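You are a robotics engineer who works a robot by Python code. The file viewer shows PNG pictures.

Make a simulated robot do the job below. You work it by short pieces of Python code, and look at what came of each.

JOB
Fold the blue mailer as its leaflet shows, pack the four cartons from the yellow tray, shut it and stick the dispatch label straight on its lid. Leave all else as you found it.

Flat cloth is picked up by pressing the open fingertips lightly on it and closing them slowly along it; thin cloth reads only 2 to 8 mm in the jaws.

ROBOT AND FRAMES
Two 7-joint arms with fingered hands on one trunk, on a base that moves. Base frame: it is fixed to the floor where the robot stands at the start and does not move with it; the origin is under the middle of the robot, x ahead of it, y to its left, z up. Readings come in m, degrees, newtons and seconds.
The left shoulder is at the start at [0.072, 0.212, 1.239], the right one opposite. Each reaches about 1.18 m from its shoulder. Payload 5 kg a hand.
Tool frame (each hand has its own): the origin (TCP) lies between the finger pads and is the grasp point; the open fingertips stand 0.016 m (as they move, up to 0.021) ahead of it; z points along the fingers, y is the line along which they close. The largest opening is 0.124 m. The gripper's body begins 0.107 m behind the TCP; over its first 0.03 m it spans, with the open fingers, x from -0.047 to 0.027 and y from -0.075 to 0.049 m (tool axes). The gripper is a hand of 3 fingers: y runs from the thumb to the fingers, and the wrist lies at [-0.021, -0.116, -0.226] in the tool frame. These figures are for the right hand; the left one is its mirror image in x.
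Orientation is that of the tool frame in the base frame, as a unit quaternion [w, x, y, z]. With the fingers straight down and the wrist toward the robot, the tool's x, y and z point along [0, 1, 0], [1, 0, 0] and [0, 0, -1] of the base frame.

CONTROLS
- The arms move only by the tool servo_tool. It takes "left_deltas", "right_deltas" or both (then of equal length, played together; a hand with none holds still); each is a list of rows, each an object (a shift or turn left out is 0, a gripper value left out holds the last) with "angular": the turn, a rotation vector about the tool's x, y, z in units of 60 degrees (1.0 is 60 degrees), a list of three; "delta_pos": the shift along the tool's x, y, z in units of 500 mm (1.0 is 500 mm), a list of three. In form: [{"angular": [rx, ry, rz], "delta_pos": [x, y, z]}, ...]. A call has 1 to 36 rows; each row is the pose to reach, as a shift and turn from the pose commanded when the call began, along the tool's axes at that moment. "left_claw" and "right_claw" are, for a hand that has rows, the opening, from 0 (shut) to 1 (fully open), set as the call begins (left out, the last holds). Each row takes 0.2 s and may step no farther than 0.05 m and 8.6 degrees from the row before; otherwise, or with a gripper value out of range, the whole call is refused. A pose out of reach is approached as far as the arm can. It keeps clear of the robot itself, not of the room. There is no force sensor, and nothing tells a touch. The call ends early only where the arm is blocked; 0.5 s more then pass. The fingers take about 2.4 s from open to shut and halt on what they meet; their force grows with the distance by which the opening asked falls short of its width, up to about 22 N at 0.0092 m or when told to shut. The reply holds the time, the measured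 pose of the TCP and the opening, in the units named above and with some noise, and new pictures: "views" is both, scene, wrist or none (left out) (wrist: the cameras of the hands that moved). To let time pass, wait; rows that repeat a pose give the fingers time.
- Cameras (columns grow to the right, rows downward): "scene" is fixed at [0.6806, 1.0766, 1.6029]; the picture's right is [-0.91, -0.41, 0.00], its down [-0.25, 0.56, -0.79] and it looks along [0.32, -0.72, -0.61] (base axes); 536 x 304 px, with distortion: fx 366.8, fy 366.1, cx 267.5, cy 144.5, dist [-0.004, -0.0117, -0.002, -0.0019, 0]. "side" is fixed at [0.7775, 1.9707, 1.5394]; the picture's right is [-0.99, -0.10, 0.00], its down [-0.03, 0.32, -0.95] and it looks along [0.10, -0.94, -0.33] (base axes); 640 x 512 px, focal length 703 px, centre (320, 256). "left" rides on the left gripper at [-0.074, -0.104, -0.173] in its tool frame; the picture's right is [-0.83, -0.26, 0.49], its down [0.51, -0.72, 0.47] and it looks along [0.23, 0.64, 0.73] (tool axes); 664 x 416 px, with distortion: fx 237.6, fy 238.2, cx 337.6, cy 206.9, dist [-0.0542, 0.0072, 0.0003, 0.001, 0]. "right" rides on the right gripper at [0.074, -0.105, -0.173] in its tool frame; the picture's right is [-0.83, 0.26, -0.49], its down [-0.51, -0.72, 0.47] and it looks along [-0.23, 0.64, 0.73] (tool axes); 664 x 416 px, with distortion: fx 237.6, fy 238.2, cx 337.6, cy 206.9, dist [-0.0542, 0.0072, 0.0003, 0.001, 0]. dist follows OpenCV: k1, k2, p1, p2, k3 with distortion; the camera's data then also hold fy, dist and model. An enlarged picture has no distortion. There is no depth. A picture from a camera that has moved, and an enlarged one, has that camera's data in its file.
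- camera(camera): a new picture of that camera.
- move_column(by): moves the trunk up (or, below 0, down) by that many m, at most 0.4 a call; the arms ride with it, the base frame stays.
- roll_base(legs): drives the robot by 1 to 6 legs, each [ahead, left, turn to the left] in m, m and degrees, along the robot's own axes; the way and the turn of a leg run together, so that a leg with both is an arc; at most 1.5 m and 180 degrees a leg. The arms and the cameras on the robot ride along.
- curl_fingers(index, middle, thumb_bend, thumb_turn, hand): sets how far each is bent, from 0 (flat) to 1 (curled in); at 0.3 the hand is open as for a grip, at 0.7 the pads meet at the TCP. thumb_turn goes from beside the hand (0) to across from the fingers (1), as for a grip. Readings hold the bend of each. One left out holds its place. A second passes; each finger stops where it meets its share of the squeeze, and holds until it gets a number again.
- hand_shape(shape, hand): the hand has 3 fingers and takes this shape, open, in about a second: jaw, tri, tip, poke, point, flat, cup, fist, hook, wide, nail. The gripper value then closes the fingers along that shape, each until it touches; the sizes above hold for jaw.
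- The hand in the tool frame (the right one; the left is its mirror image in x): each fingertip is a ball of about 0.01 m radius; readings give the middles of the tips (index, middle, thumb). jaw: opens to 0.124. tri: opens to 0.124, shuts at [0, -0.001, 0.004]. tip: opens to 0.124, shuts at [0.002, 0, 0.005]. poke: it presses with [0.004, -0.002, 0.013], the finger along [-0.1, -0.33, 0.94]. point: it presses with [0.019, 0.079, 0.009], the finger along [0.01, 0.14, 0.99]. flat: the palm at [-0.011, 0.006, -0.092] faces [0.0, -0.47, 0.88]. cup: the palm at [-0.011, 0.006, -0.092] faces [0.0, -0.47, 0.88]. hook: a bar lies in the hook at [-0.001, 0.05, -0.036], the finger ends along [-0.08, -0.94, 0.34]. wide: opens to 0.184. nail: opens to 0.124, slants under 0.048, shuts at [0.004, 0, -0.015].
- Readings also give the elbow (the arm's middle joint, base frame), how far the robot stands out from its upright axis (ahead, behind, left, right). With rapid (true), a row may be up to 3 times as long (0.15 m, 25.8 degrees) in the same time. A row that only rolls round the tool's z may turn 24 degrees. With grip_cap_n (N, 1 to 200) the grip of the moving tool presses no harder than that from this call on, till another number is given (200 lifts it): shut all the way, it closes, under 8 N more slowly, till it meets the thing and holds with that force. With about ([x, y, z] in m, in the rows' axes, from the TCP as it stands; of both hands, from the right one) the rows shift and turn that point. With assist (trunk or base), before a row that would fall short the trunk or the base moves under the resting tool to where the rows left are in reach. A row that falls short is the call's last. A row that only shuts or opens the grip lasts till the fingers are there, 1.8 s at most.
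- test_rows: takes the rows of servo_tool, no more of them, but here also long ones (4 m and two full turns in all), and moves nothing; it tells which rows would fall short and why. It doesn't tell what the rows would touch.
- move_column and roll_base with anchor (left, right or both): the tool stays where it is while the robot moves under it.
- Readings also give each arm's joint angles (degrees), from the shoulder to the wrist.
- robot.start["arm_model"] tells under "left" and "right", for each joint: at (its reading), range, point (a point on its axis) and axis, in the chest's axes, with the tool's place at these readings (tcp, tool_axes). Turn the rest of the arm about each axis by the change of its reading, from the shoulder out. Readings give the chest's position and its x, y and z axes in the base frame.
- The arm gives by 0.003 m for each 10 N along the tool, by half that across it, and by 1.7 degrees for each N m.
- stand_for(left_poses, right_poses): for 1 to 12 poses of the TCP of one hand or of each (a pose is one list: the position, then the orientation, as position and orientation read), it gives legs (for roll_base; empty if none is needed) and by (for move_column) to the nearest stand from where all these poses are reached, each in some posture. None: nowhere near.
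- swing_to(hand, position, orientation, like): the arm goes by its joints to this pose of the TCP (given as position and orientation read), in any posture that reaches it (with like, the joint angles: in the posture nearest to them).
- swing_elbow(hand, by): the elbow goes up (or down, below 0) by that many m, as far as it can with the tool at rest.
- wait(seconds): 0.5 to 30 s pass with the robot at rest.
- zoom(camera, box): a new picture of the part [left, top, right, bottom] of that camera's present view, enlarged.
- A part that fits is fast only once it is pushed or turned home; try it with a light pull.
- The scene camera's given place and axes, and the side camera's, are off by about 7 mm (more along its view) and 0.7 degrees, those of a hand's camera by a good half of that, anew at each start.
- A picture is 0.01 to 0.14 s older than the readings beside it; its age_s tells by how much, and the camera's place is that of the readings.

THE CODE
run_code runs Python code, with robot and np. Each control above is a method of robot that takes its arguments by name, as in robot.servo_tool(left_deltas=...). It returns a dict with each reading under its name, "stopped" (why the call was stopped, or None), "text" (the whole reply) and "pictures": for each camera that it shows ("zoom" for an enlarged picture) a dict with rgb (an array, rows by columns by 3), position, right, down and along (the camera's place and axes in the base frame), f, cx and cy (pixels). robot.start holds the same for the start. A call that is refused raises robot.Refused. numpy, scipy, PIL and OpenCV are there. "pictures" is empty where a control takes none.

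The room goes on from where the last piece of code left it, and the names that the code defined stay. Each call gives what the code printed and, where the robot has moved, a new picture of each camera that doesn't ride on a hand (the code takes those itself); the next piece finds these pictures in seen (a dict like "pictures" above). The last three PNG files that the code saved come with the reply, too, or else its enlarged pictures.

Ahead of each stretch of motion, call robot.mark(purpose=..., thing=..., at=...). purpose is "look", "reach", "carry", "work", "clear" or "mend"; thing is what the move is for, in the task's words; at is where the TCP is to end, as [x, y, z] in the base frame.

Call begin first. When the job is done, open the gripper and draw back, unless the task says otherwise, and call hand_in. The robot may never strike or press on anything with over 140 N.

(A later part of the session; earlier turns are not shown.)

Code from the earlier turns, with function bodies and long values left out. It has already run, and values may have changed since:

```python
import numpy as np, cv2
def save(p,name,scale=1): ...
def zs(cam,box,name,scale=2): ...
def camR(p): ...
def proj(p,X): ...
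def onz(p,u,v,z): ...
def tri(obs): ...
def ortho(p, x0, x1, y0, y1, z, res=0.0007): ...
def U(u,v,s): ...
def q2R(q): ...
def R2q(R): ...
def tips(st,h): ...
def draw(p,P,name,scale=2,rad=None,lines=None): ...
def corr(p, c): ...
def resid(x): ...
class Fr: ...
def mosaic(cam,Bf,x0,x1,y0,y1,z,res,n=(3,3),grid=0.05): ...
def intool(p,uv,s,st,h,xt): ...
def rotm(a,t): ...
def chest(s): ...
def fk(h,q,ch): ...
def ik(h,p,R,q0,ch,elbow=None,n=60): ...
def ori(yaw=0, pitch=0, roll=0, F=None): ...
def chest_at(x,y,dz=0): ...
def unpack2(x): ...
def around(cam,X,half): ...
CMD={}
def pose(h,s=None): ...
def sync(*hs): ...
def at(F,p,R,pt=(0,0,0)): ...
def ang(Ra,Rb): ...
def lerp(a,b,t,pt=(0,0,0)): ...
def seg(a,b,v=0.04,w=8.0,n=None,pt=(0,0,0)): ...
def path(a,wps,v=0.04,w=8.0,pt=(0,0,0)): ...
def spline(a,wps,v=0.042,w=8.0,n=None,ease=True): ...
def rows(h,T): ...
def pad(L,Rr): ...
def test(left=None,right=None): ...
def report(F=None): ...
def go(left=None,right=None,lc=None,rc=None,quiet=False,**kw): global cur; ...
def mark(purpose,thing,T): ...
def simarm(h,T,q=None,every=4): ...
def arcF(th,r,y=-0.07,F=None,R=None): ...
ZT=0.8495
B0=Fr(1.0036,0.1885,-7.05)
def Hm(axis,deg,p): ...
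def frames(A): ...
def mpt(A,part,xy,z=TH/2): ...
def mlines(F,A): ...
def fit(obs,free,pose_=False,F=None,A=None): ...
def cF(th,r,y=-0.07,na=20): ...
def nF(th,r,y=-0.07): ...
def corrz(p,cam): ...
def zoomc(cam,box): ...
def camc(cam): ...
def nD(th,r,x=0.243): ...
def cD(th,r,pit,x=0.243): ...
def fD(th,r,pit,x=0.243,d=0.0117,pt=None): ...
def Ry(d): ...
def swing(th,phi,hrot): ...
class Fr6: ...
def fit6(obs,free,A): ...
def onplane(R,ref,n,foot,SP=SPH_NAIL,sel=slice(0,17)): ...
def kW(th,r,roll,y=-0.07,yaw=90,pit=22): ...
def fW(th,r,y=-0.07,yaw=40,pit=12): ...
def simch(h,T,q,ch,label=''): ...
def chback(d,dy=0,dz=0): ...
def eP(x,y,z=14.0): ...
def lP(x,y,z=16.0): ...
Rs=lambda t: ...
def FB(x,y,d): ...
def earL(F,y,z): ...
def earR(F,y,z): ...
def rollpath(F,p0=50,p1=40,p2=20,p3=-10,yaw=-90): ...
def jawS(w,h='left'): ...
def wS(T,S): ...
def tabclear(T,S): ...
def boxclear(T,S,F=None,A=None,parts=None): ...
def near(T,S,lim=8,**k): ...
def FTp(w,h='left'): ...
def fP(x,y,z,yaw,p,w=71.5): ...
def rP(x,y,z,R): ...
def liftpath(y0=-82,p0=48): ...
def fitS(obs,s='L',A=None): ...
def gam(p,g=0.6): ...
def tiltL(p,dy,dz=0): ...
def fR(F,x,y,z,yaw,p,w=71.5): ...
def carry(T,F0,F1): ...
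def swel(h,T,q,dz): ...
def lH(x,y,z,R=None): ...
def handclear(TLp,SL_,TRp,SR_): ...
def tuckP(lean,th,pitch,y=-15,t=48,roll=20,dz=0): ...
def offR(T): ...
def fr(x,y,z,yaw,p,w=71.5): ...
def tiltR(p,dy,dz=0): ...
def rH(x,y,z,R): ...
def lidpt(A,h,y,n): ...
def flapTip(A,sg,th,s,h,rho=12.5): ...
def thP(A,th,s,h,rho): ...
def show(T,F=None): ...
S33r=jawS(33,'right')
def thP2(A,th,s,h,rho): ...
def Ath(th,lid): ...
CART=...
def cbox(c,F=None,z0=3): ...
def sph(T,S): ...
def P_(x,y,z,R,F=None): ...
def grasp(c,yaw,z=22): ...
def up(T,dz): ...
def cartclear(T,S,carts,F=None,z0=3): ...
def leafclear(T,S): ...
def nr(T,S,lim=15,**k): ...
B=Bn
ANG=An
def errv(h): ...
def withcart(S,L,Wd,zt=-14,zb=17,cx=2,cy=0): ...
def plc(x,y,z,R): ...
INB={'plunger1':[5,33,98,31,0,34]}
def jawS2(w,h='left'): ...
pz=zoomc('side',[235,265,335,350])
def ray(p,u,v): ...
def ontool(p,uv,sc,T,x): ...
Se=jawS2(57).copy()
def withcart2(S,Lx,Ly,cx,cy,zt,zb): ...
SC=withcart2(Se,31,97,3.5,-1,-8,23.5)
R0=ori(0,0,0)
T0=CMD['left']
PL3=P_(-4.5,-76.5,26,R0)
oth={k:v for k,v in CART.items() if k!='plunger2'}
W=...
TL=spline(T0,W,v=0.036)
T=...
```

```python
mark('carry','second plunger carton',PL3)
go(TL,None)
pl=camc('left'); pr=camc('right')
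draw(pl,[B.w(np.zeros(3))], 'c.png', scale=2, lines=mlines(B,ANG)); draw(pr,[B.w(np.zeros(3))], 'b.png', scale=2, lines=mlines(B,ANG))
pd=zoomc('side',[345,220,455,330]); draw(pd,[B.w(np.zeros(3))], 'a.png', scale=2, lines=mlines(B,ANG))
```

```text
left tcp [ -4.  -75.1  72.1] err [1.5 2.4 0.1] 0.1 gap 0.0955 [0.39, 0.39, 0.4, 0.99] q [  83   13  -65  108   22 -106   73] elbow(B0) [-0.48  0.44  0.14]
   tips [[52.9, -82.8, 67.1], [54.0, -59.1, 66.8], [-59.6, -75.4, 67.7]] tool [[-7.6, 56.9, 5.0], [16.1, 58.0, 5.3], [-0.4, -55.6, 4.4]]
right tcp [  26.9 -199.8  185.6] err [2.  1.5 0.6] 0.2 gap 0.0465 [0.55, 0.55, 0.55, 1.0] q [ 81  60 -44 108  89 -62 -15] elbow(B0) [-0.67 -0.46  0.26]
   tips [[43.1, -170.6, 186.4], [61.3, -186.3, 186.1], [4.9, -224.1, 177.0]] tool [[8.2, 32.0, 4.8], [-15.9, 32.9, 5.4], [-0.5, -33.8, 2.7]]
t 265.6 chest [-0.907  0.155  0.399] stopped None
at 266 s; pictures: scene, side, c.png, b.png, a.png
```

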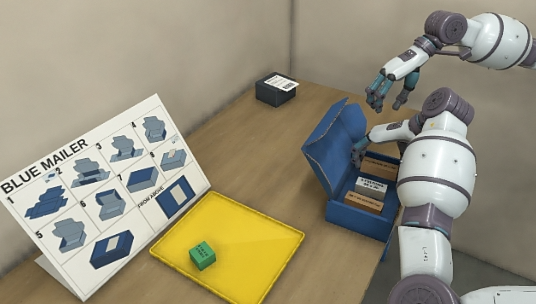

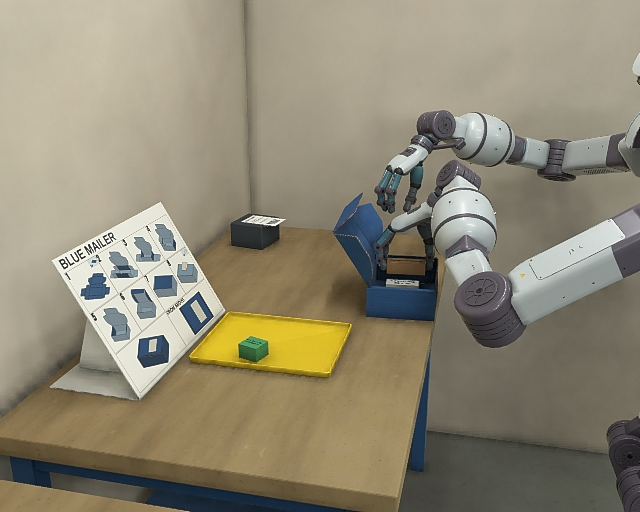

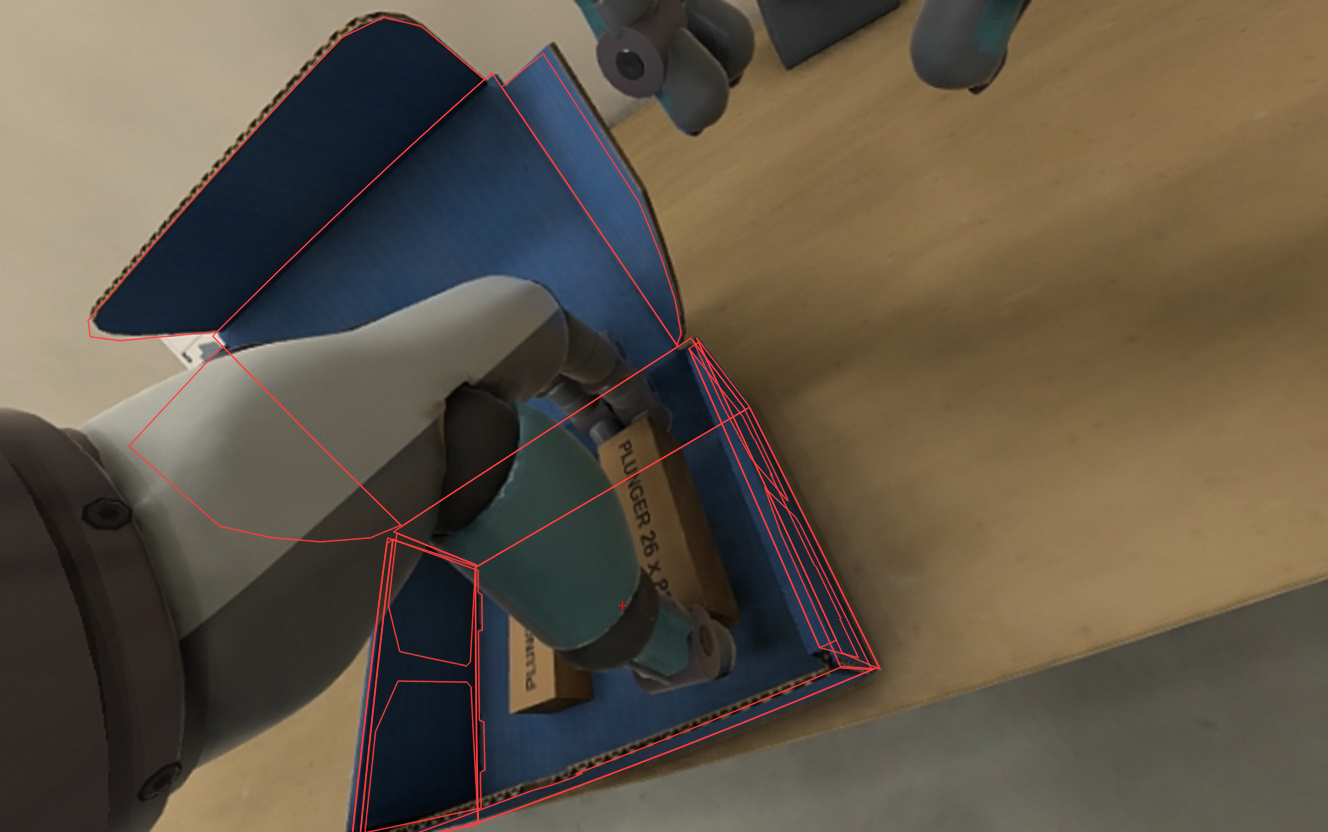

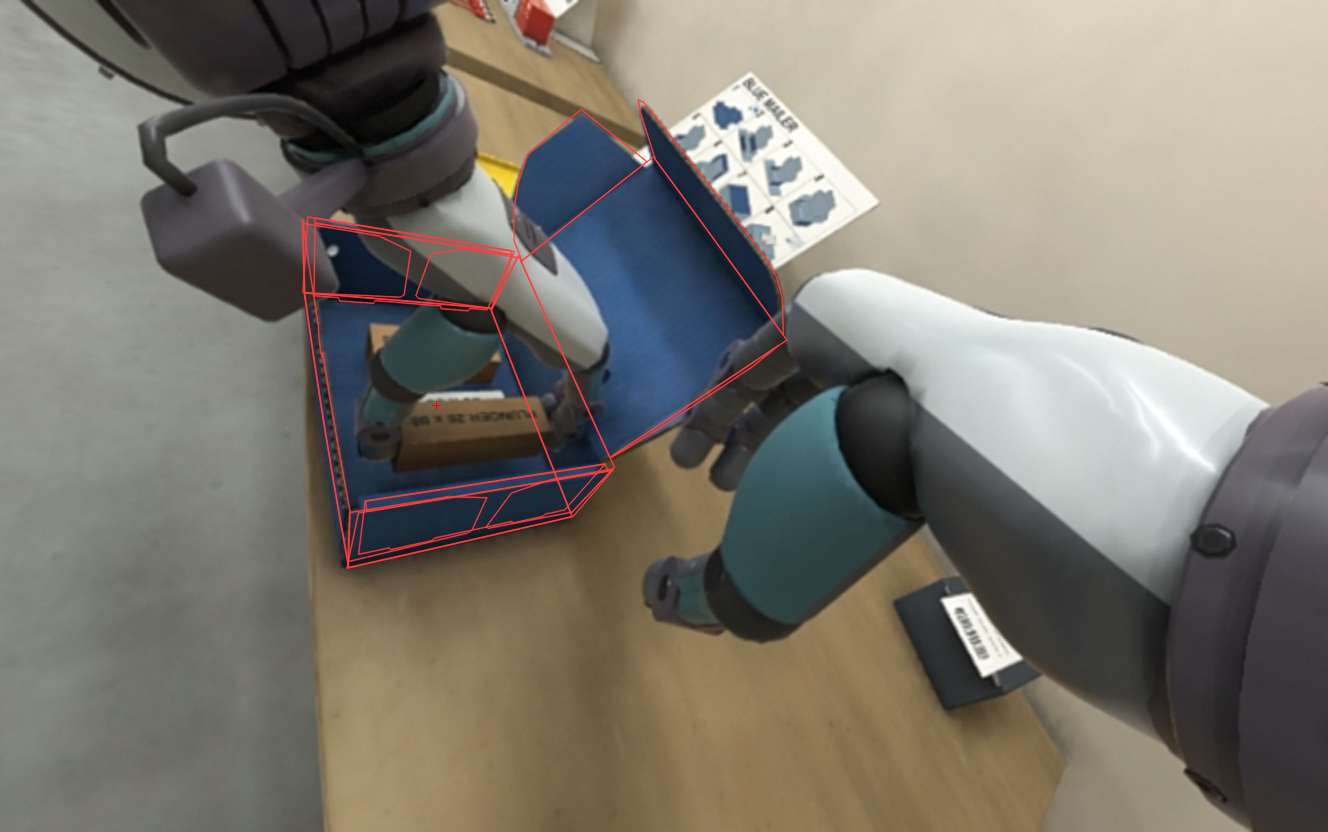

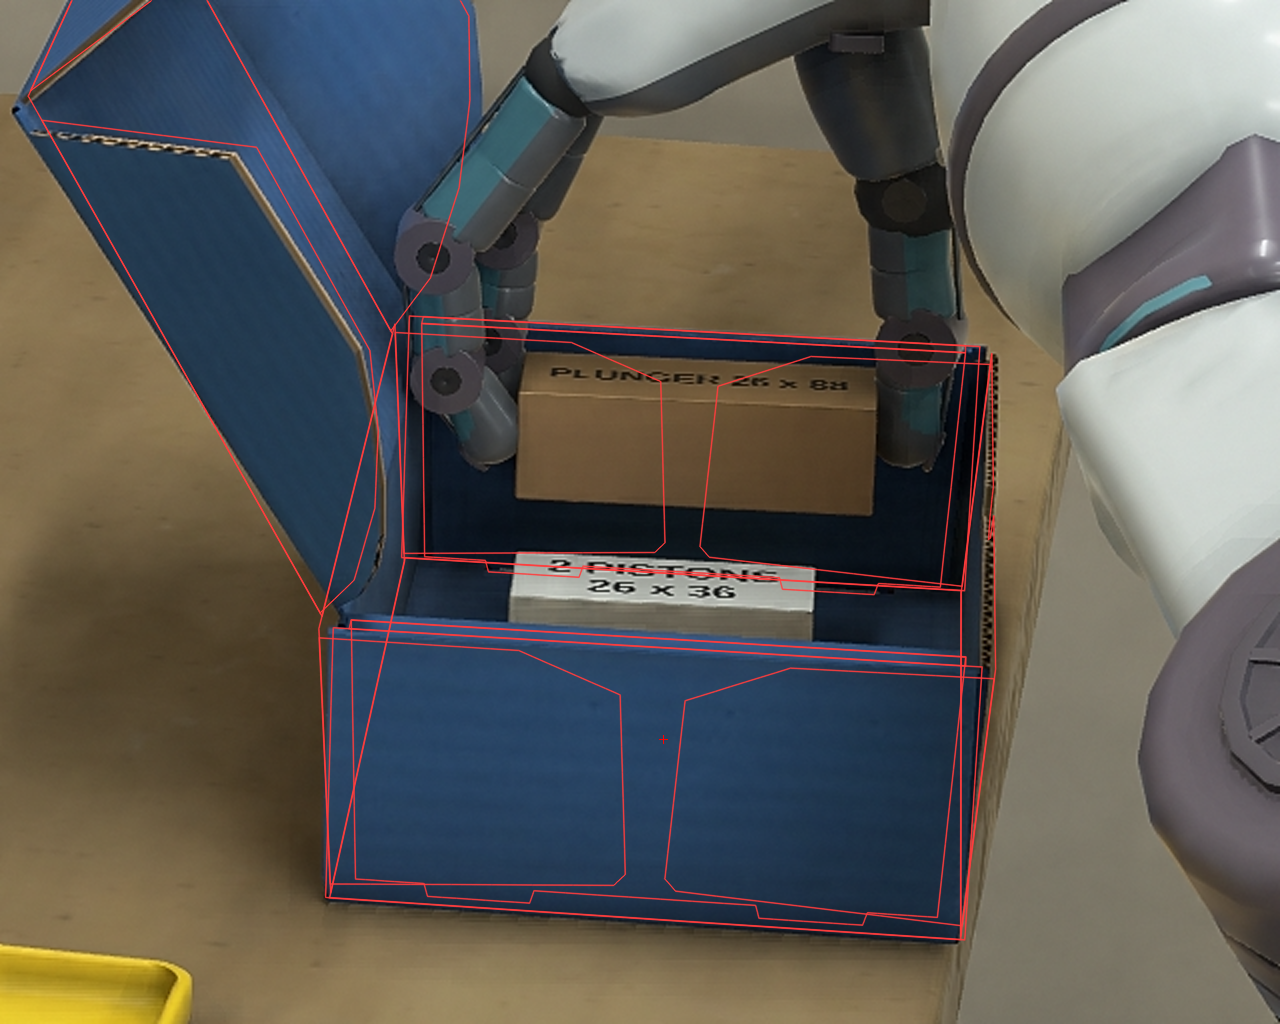

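```python
TL=[P_(-6.5,-78,z,R0) for z in (60,45,33,27.5,26)]
mark('carry','second plunger carton',TL[-1])
go(TL,None)
pr=camc('right')
INB['plunger2']=[-6,-72,97,31,0,34]
LB=sum([cbox(c,B,2.4) for c in INB.values()],[])
draw(pr,[B.w(np.zeros(3))], 'b.png', scale=2, lines=mlines(B,ANG)+LB)
pd=zoomc('side',[345,220,455,330]); draw(pd,[B.w(np.zeros(3))], 'a.png', scale=2)
```

```text
left tcp [ -6.8 -75.5  26.5] err [-0.3  2.5  0.5] 0.3 gap 0.0955 [0.39, 0.39, 0.4, 0.99] q [  81   14  -67  107   20 -102   74] elbow(B0) [-0.5   0.45  0.12]
   tips [[50.2, -83.1, 21.8], [51.3, -59.4, 21.4], [-62.3, -75.9, 21.9]] tool [[-7.6, 56.9, 5.0], [16.1, 58.0, 5.3], [-0.4, -55.6, 4.4]]
right tcp [  26.8 -200.3  185.1] err [1.9 1.  0.1] 0.1 gap 0.0465 [0.55, 0.55, 0.55, 1.0] q [ 81  60 -44 107  89 -62 -15] elbow(B0) [-0.67 -0.47  0.26]
   tips [[42.9, -171.1, 185.9], [61.2, -186.8, 185.5], [4.7, -224.6, 176.6]] tool [[8.2, 32.0, 4.8], [-15.9, 32.9, 5.4], [-0.5, -33.8, 2.7]]
t 266.8 chest [-0.906  0.155  0.401] stopped None
at 267 s; pictures: scene, side, b.png, a.png
```

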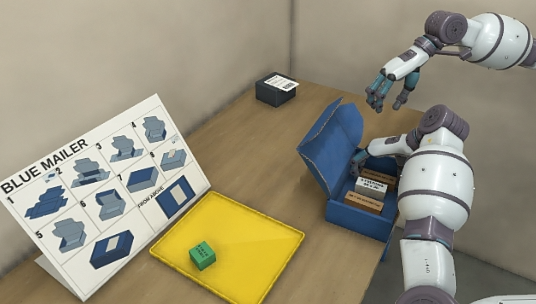

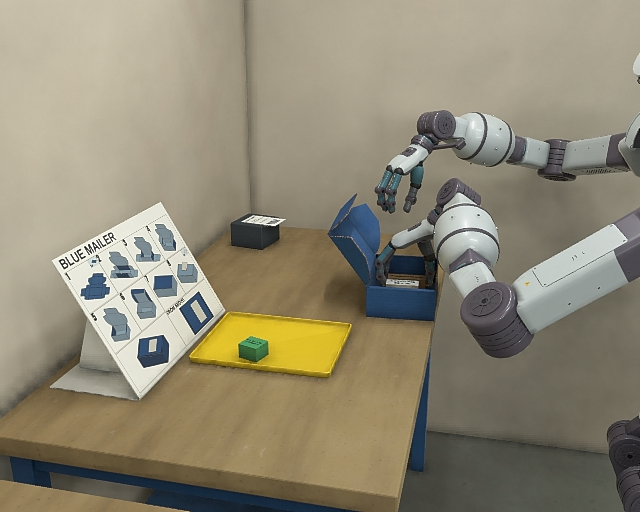

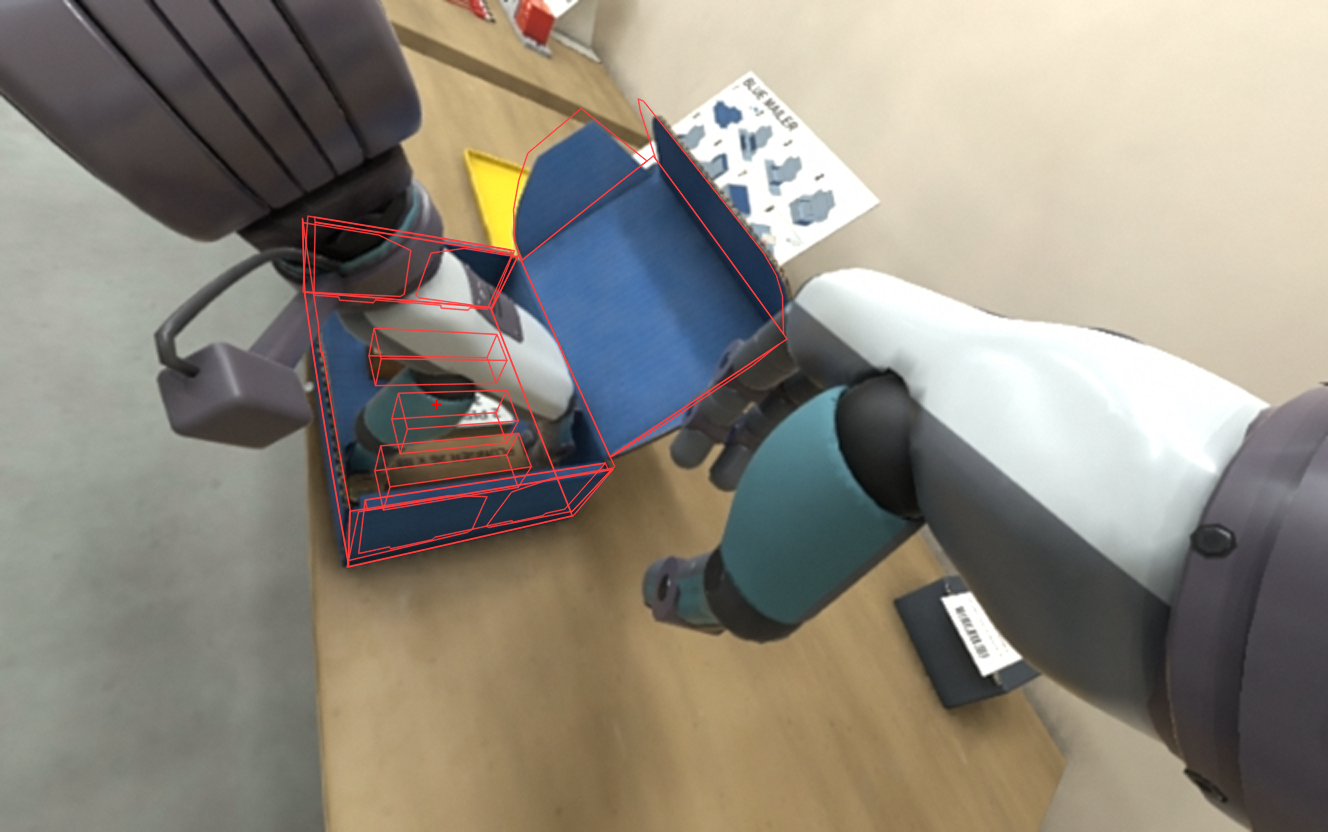

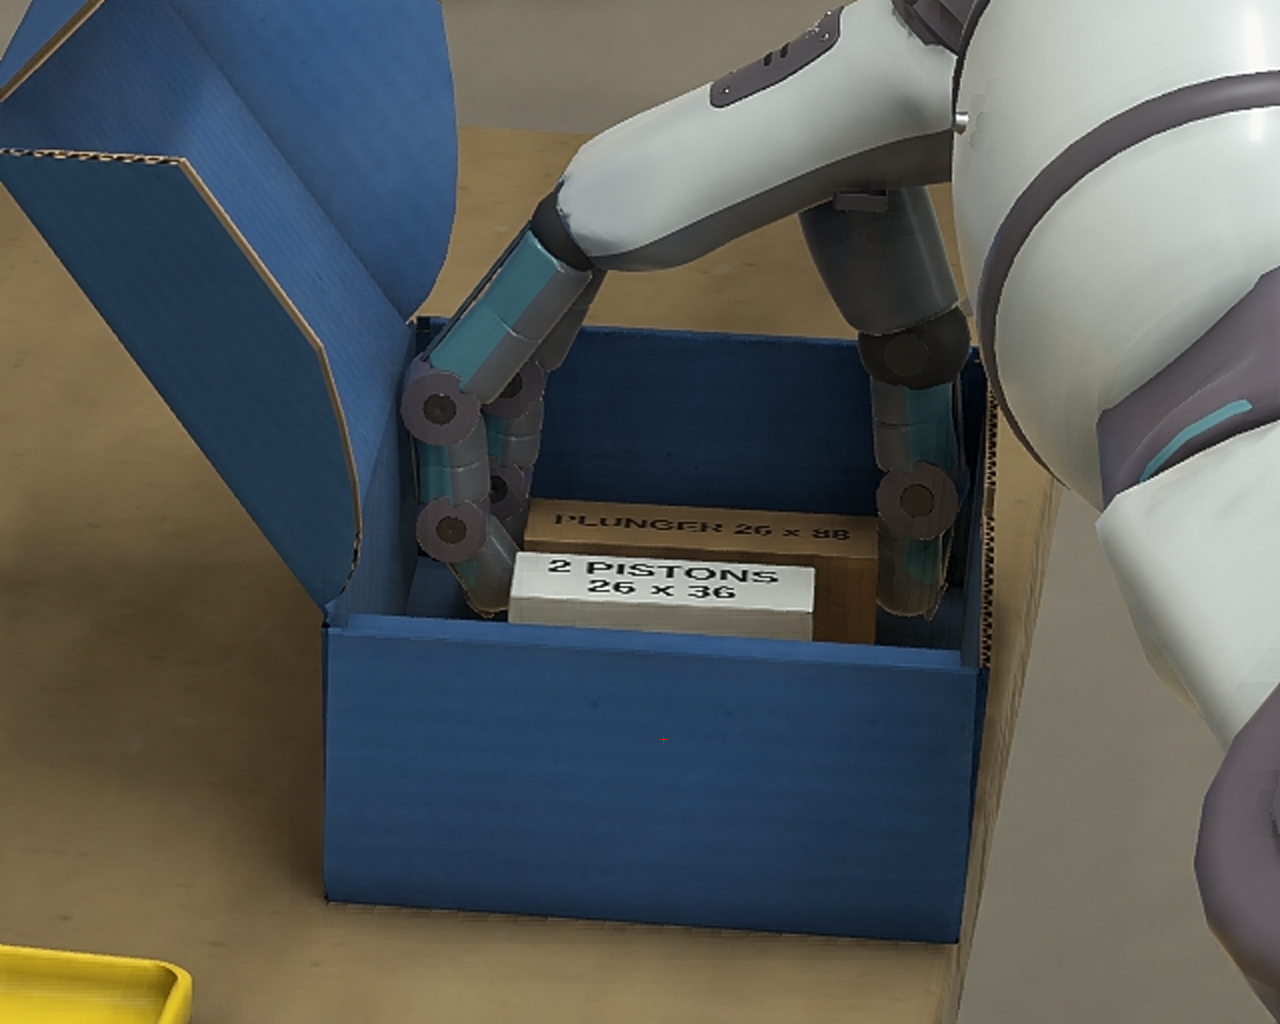

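```python
del CART['plunger2']
ANG['K']=87.5; ANG['lid']=-29
T0=CMD['left']
TLa=[T0]*2+[P_(-7,-78,z,R0) for z in (34,50,75,100)]
G4=grasp(CART['seals'],-18.5,z=22); G4=(G4[0]-np.array([0.001,0.002,0.0]),G4[1])
W=[P_(-20,-30,112,ori(-8,0,0)),P_(-32,60,114,ori(-18,0,0)),P_(-34,170,114,ori(-25,0,0)),P_(40,275,108,ori(-27,0,0)),P_(215,345,88,ori(-25,0,0)),up(G4,42),up(G4,15),G4]
TL=spline(TLa[-1],W,v=0.038)
S45=jawS2(46)
for i,T in enumerate(TL):
    S=Se if i<3 else S45
    print(np.round(B.l(T[0])*1000),nr(T,S,20),{k:v for k,v in cartclear(T,S,CART).items() if v[0]<20},leafclear(T,S)[0])
simarm('left',TLa+TL,every=4)
```

```text
[-12. -61. 106.] {} {} 414
[-21. -26. 112.] {} {} 411
[-27.   9. 113.] {} {} 405
[-31.  46. 114.] {} {} 409
[-33.  83. 114.] {} {} 404
[-34. 121. 114.] {} {} 401
[-34. 157. 114.] {} {} 400
[-30. 190. 114.] {} {} 398
[-12. 223. 112.] {} {} 383
[ 15. 254. 110.] {} {} 360
[ 42. 276. 108.] {} {} 336
[ 71. 294. 105.] {} {} 309
[104. 309. 102.] {} {} 279
[140. 322.  99.] {} {} 247
[176. 334.  94.] {} {} 213
[211. 344.  89.] {} {} 179
[253. 354.  82.] {} {} 139
[288. 361.  70.] {} {} 103
[292. 361.  40.] {} {'seals': (14.2, 12)} 87
[292. 361.  22.] {} {'seals': (14.0, 12)} 80
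0 [  81.   14.  -67.  106.   20. -102.   74.] 0.0 elbow [-0.5   0.44  0.12] fore [-0.44  0.2   0.2 ]
4 [  83.   13.  -65.  108.   22. -106.   73.] 0.0 elbow [-0.48  0.44  0.14] fore [-0.43  0.19  0.24]
8 [  83.   25.  -60.  120.   32. -102.   62.] 0.0 elbow [-0.5   0.54  0.16] fore [-0.45  0.3   0.27]
12 [ 77.  46. -51. 128.  45. -87.  46.] 0.0 elbow [-0.6   0.69  0.19] fore [-0.49  0.46  0.28]
16 [ 76.  57. -46. 118.  57. -73.  28.] 0.0 elbow [-0.65  0.75  0.22] fore [-0.47  0.56  0.29]
20 [ 81.  51. -47.  95.  60. -68.  13.] 0.0 elbow [-0.6   0.72  0.22] fore [-0.38  0.59  0.28]
24 [ 86.  40. -48.  70.  60. -62.   1.] 0.0 elbow [-0.54  0.65  0.21] fore [-0.29  0.58  0.24]
25 [ 85.  40. -48.  69.  60. -61.   0.] 0.0 elbow [-0.54  0.65  0.21] fore [-0.29  0.58  0.23]
at 267 s; pictures: none, as the robot has not moved
```

```python
mark('clear','second plunger carton',TLa[-1])
go(TLa,None,lc=0.82,quiet=True)
print(report(B))
mark('reach','seals carton',TL[-1])
go(TL,None,lc=0.53)
pl=camc('left'); pr=camc('right')
LL=sum([cbox(c) for c in CART.values()],[])
draw(pl,[B.w(np.zeros(3))], 'c.png', scale=2, lines=LL); draw(pr,[B.w(np.zeros(3))], 'b.png', scale=2, lines=mlines(B,ANG)+LB)
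ps=zoomc('scene',[290,85,450,255]); draw(ps,[B.w(np.zeros(3))], 'a.png', scale=2, lines=mlines(B,ANG)+LB)
print(B0.l(pose('left')[0])*1000)
```

```text
left tcp [ -8.2 -76.4 100.6] err [-1.2  1.6  0.6] 0.3 gap 0.103 [0.37, 0.37, 0.37, 0.99] q [  85   12  -63  109   24 -108   72] elbow(B0) [-0.48  0.44  0.15]
   tips [[52.1, -84.6, 95.0], [53.2, -61.3, 96.3], [-69.3, -74.7, 96.1]] tool [[-7.9, 60.3, 5.8], [15.4, 61.3, 4.4], [1.5, -61.1, 4.3]]
right tcp [  26.5 -200.5  185.1] err [1.6 0.8 0.1] 0.2 gap 0.0465 [0.55, 0.55, 0.55, 1.0] q [ 81  60 -44 107  89 -62 -15] elbow(B0) [-0.67 -0.47  0.26]
   tips [[42.6, -171.3, 186.0], [60.9, -187.0, 185.6], [4.4, -224.8, 176.5]] tool [[8.2, 32.0, 4.8], [-15.9, 32.9, 5.4], [-0.5, -33.8, 2.7]]
t 268.9 chest [-0.906  0.155  0.401] stopped None
None
left tcp [295.1 365.   23.1] err [3.5 3.5 1.1] 0.1 gap 0.065 [0.49, 0.49, 0.49, 1.0] q [ 85  40 -48  68  60 -61   0] elbow(B0) [-0.54  0.65  0.21]
   tips [[330.5, 341.2, 18.2], [340.1, 363.4, 18.1], [254.9, 382.4, 20.3]] tool [[-8.2, 41.8, 5.0], [16.0, 42.1, 5.1], [0.5, -43.9, 2.7]]
right tcp [  26.6 -200.3  185.2] err [1.7 1.  0.2] 0.2 gap 0.0465 [0.55, 0.55, 0.55, 1.0] q [ 82  61 -45 107  89 -61 -15] elbow(B0) [-0.67 -0.46  0.26]
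   tips [[42.7, -171.1, 186.0], [61.0, -186.8, 185.6], [4.5, -224.6, 176.7]] tool [[8.2, 32.0, 4.8], [-15.9, 32.9, 5.4], [-0.5, -33.8, 2.7]]
t 273.4 chest [-0.906  0.155  0.401] stopped None
[-10.30803465 482.58344814  23.1       ]
at 273 s; pictures: scene, side, c.png, b.png, a.png
```

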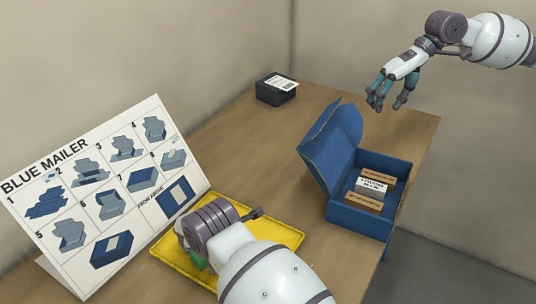

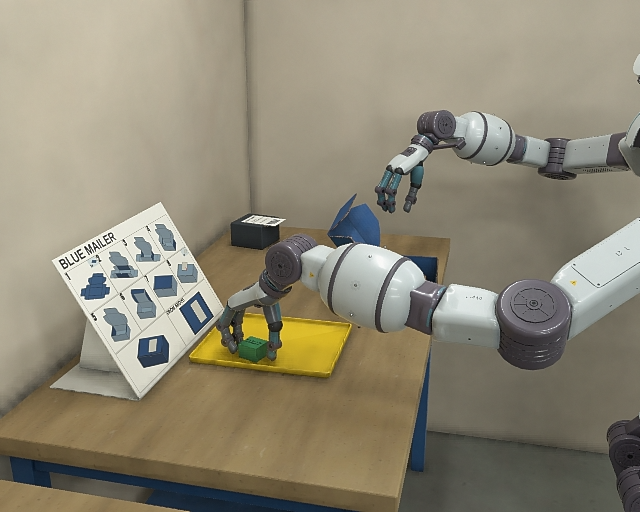

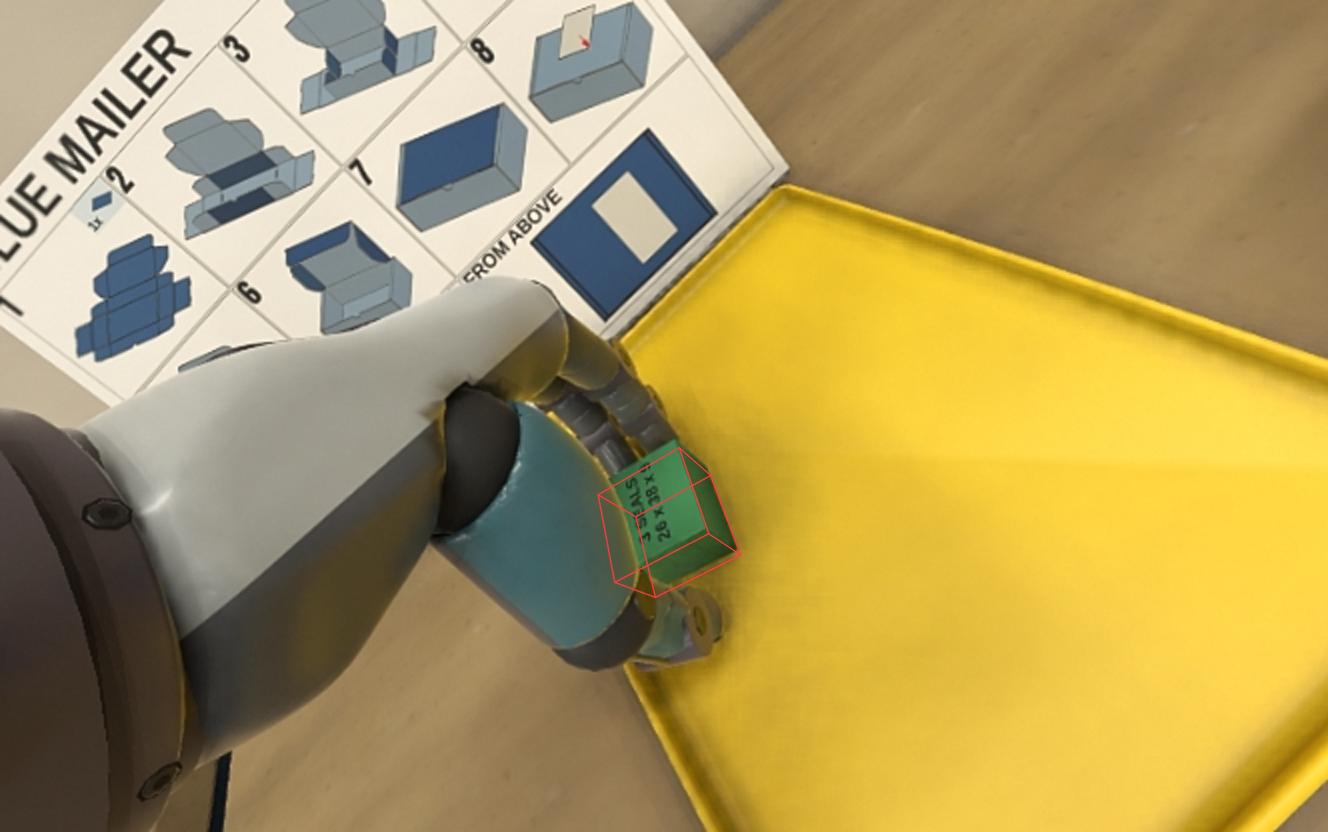

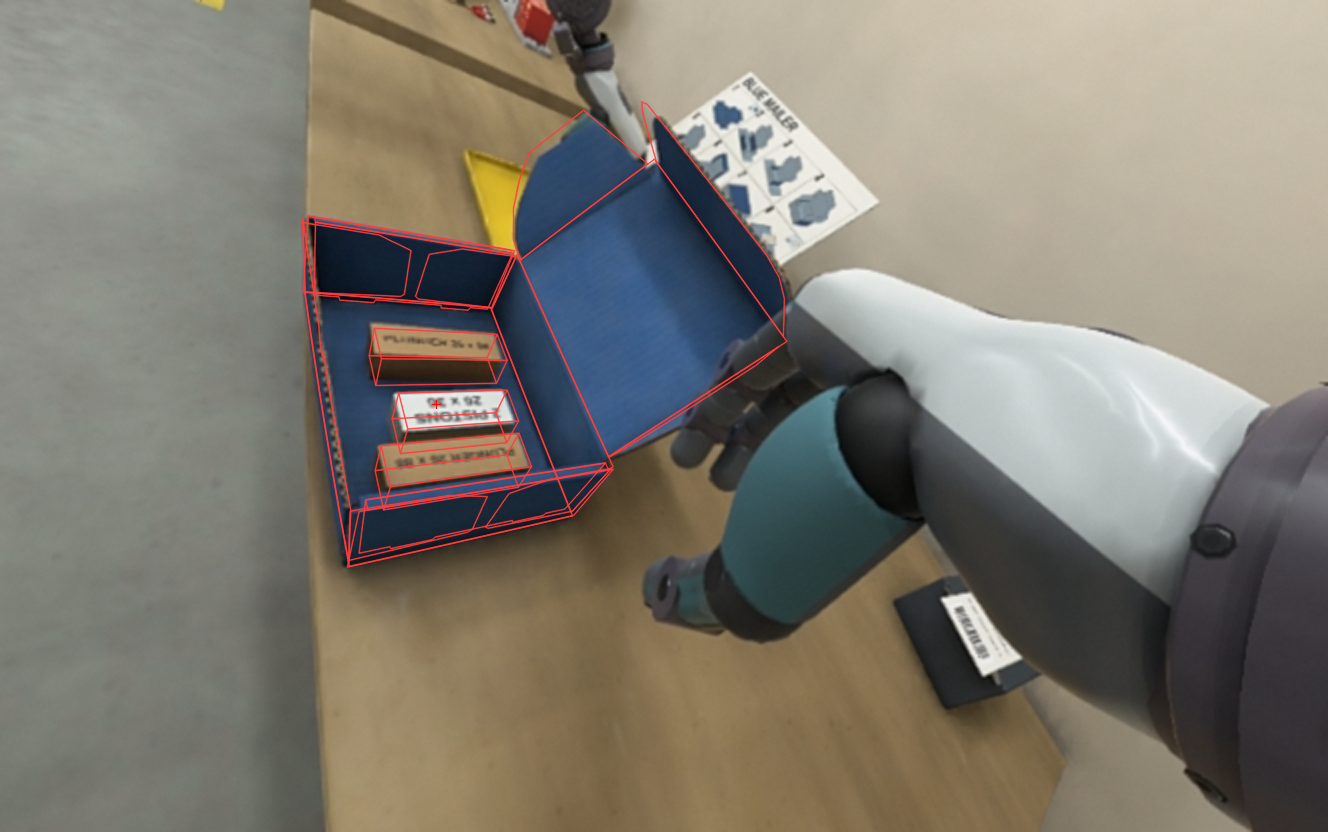

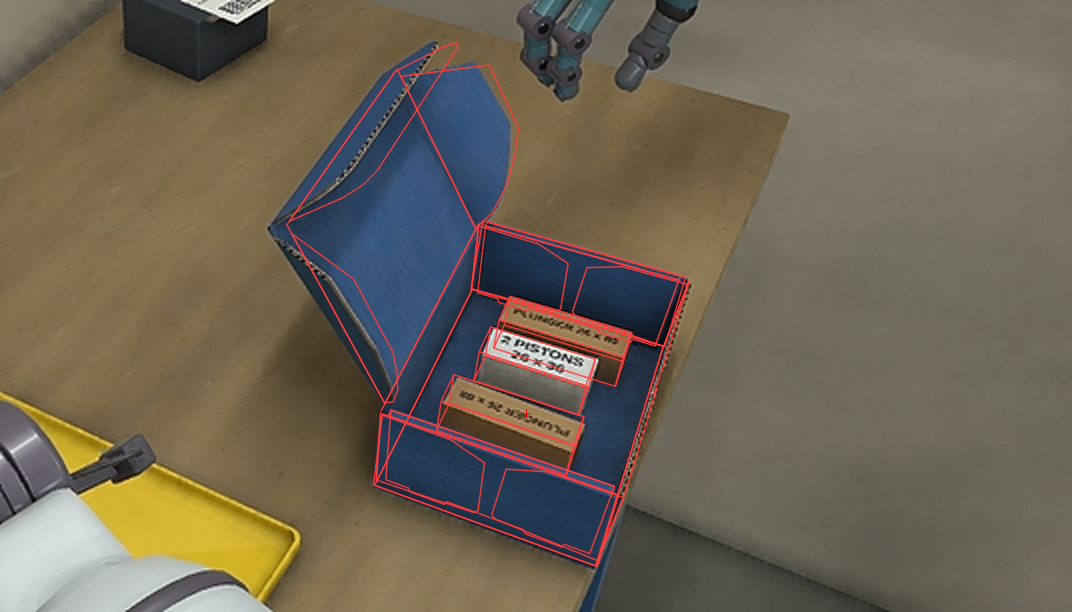

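```python
def onB(p,uv,sc,z,F=None):
    F=F or B
    X=onz(p,(uv[0]+0.5)/sc-0.5,(uv[1]+0.5)/sc-0.5,ZT+z/1000); return np.round(F.l(np.array(X))*1000,1)
for uv in [(370,323),(497,331),(504,360),(368,352)]: print(onB(pr,uv,2,33.5))
for uv in [(454,376),(585,420),(573,452),(440,403)]: print(onB(ps,uv,2,33.5))
G4c=(G4[0]+G4[1]@np.array([-0.003,0.0,0.0005]),G4[1])
mark('reach','seals carton',G4c)
go([G4c]*4,None,lc=0.2)
T=pose('left'); print(B0.l(T[0])*1000)
pl=camc('left'); draw(pl,[B.w(np.zeros(3))], 'c.png', scale=2, lines=LL)
```

```text
[-38.8  54.1  33.5]
[59.3 53.9 33.5]
[55.2 19.4 33.5]
[-44.7  24.6  33.5]
[55.1 20.8 33.5]
[-43.9  22.2  33.5]
[-43.4  57.   33.5]
[55.9 52.7 33.5]
left tcp [293.1 362.2  21.4] err [ 2.6  3.5 -0.1] 0.1 gap 0.0419 [0.57, 0.57, 0.56, 1.0] q [ 85  40 -48  68  60 -61   0] elbow(B0) [-0.54  0.65  0.2 ]
   tips [[316.4, 344.4, 17.1], [326.7, 365.3, 16.1], [264.4, 374.4, 18.7]] tool [[-7.3, 28.4, 4.4], [16.0, 29.8, 5.3], [0.2, -31.2, 2.6]]
right tcp [  26.7 -200.3  185.2] err [1.8 1.  0.2] 0.2 gap 0.0465 [0.55, 0.55, 0.55, 1.0] q [ 82  61 -45 107  89 -61 -15] elbow(B0) [-0.67 -0.46  0.26]
   tips [[42.8, -171.1, 186.0], [61.1, -186.8, 185.6], [4.6, -224.6, 176.7]] tool [[8.2, 32.0, 4.8], [-15.9, 32.9, 5.4], [-0.5, -33.8, 2.7]]
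t 274.6 chest [-0.906  0.155  0.401] stopped None
[-12.16001565 479.6338437   21.4       ]
at 275 s; pictures: scene, side, c.png
```

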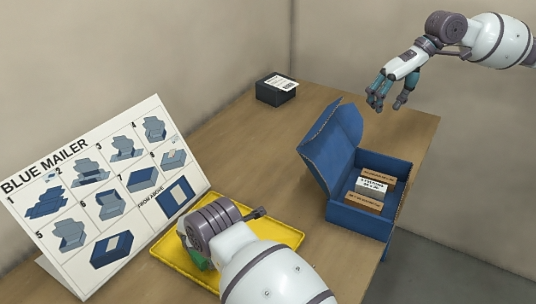

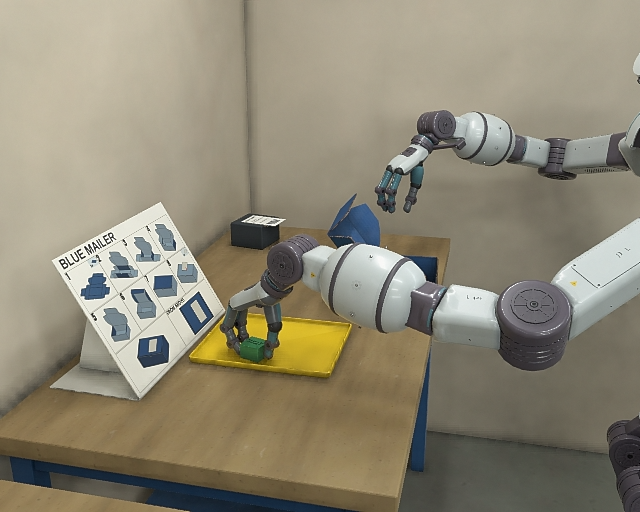

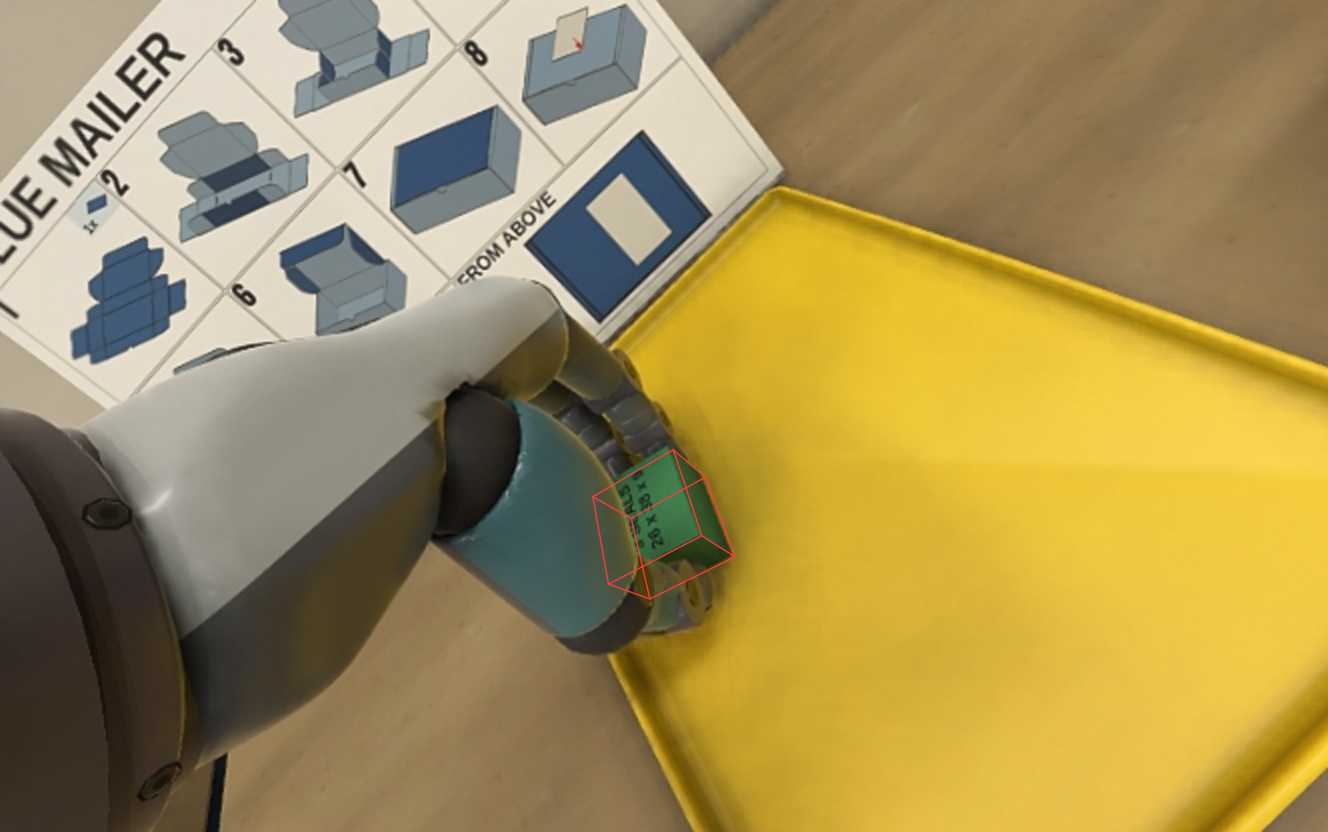

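```python
ANG['lid']=-33
INB['plunger1']=[6,37.5,98,32,-1.8,34]
S31=jawS2(31).copy(); S31[9]=[0.016,0.058,-0.046,0.011]
SC=withcart2(S31,45,44,3,-1,-14,18.5)
T0=CMD['left']
PL4=P_(-1,75.5,21,R0)
W=[up(T0,28),P_(240,350,88,ori(-23,0,0)),P_(60,280,118,ori(-20,0,0)),P_(-22,185,122,ori(-12,0,0)),P_(-12,95,116,ori(-2,0,0)),P_(-2,75.5,85,R0),P_(-1,75.5,58,R0)]
TL=spline(T0,W,v=0.036)+[up(PL4,19),up(PL4,6),PL4]
for T in TL:
    a=nr(T,SC,18); c={k:v for k,v in cartclear(T,SC,INB,B).items() if v[0]<15}
    print(np.round(B.l(T[0])*1000),a,c)
simarm('left',TL,every=3)
```

```text
[290. 359.  40.] {} {}
[278. 357.  68.] {} {}
[243. 351.  87.] {} {}
[211. 343.  96.] {} {}
[177. 333. 103.] {} {}
[142. 320. 109.] {} {}
[108. 306. 114.] {} {}
[ 77. 290. 117.] {} {}
[ 48. 272. 119.] {} {}
[ 17. 248. 120.] {} {}
[-10. 219. 121.] {} {}
[-22. 189. 122.] {} {}
[-20. 154. 121.] {} {}
[-15. 115. 119.] {} {}
[ -9.  87. 110.] {'aL': (16.0, 54), 'bL': (16.0, 54)} {}
[-1. 75. 76.] {'eKL': (15.3, 66), 'eFL': (15.3, 56), 'aL': (12.6, 6), 'bL': (12.3, 56)} {}
[-1. 76. 58.] {'eKL': (13.8, 7), 'eFL': (15.3, 56), 'sL': (16.8, 7), 'aL': (11.1, 7), 'bL': (10.8, 7)} {'plunger1': (6.6, 26)}
[-1. 75. 40.] {'K': (16.3, 9), 'lid': (16.3, 9), 'eKL': (13.8, 7), 'eFL': (15.3, 55), 'sL': (16.8, 7), 'aL': (12.8, 8), 'bL': (10.8, 7)} {'plunger1': (1.2, 26)}
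[-1. 75. 27.] {'base': (5.6, 26), 'F': (16.9, 15), 'K': (13.4, 9), 'lid': (13.5, 9), 'eKL': (13.8, 7), 'eFL': (15.3, 55), 'sL': (16.8, 7), 'aL': (11.4, 9), 'bL': (10.8, 7)} {'plunger1': (1.2, 26)}
[-1. 75. 21.] {'base': (-0.4, 26), 'F': (15.7, 15), 'K': (13.1, 9), 'lid': (14.3, 9), 'eKL': (13.8, 7), 'eFL': (15.3, 55), 'sL': (16.8, 7), 'aL': (12.7, 9), 'bL': (10.8, 7)} {'plunger1': (1.2, 25)}
0 [ 86.  40. -48.  70.  60. -62.   1.] 0.0 elbow [-0.54  0.65  0.21] fore [-0.29  0.58  0.24]
3 [ 83.  48. -47.  89.  59. -69.  13.] 0.0 elbow [-0.58  0.7   0.22] fore [-0.35  0.59  0.28]
6 [ 79.  54. -46. 108.  56. -73.  27.] 0.0 elbow [-0.63  0.73  0.22] fore [-0.43  0.57  0.29]
9 [ 77.  54. -48. 123.  49. -82.  44.] 0.0 elbow [-0.63  0.73  0.22] fore [-0.49  0.53  0.29]
12 [ 80.  42. -53. 127.  39. -97.  60.] 0.0 elbow [-0.57  0.66  0.18] fore [-0.48  0.43  0.28]
15 [  80.   31.  -60.  120.   28. -102.   69.] 0.0 elbow [-0.53  0.58  0.15] fore [-0.45  0.34  0.24]
18 [ 77.  31. -62. 118.  25. -98.  70.] 0.0 elbow [-0.55  0.58  0.13] fore [-0.46  0.34  0.2 ]
19 [ 76.  31. -62. 118.  24. -97.  70.] 0.0 elbow [-0.55  0.58  0.13] fore [-0.46  0.34  0.2 ]
at 275 s; pictures: none, as the robot has not moved
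```

```python
PL4=P_(-1,76.5,21,R0)
W=[up(T0,28),P_(240,350,88,ori(-23,0,0)),P_(60,280,118,ori(-20,0,0)),P_(-22,185,122,ori(-12,0,0)),P_(-12,95,118,ori(-2,0,0)),P_(-2,76.5,88,R0),P_(-1,76.5,58,R0)]
TL=spline(T0,W,v=0.036)+[up(PL4,19),up(PL4,6),PL4]
mark('carry','seals carton',PL4)
go(TL,None)
pl=camc('left'); pr=camc('right')
INB['seals']=[-2,81,44,45,0,34]
LB=sum([cbox(c,B,2.4) for c in INB.values()],[])
draw(pl,[B.w(np.zeros(3))], 'c.png', scale=2, lines=mlines(B,ANG)+LB); draw(pr,[B.w(np.zeros(3))], 'b.png', scale=2, lines=mlines(B,ANG)+LB)
pd=zoomc('side',[315,180,465,330]); draw(pd,[B.w(np.zeros(3))], 'a.png', scale=2, lines=mlines(B,ANG))
```

```text
left tcp [-0.1 79.1 21. ] err [0.9 2.6 0. ] 0.3 gap 0.041 [0.58, 0.58, 0.56, 1.0] q [ 76  32 -62 118  24 -97  70] elbow(B0) [-0.55  0.59  0.13]
   tips [[29.0, 70.7, 15.9], [29.0, 95.4, 16.4], [-32.6, 79.1, 17.6]] tool [[-8.4, 29.1, 5.2], [16.3, 29.0, 4.7], [-0.1, -32.5, 3.3]]
right tcp [  26.6 -200.2  185.4] err [1.7 1.1 0.4] 0.2 gap 0.0465 [0.55, 0.55, 0.55, 1.0] q [ 82  61 -45 108  89 -61 -15] elbow(B0) [-0.67 -0.46  0.26]
   tips [[42.7, -171.0, 186.2], [60.9, -186.7, 185.8], [4.5, -224.5, 176.9]] tool [[8.2, 32.0, 4.8], [-15.9, 32.9, 5.4], [-0.5, -33.8, 2.7]]
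t 279.0 chest [-0.906  0.154  0.4  ] stopped None
at 279 s; pictures: scene, side, c.png, b.png, a.png
```

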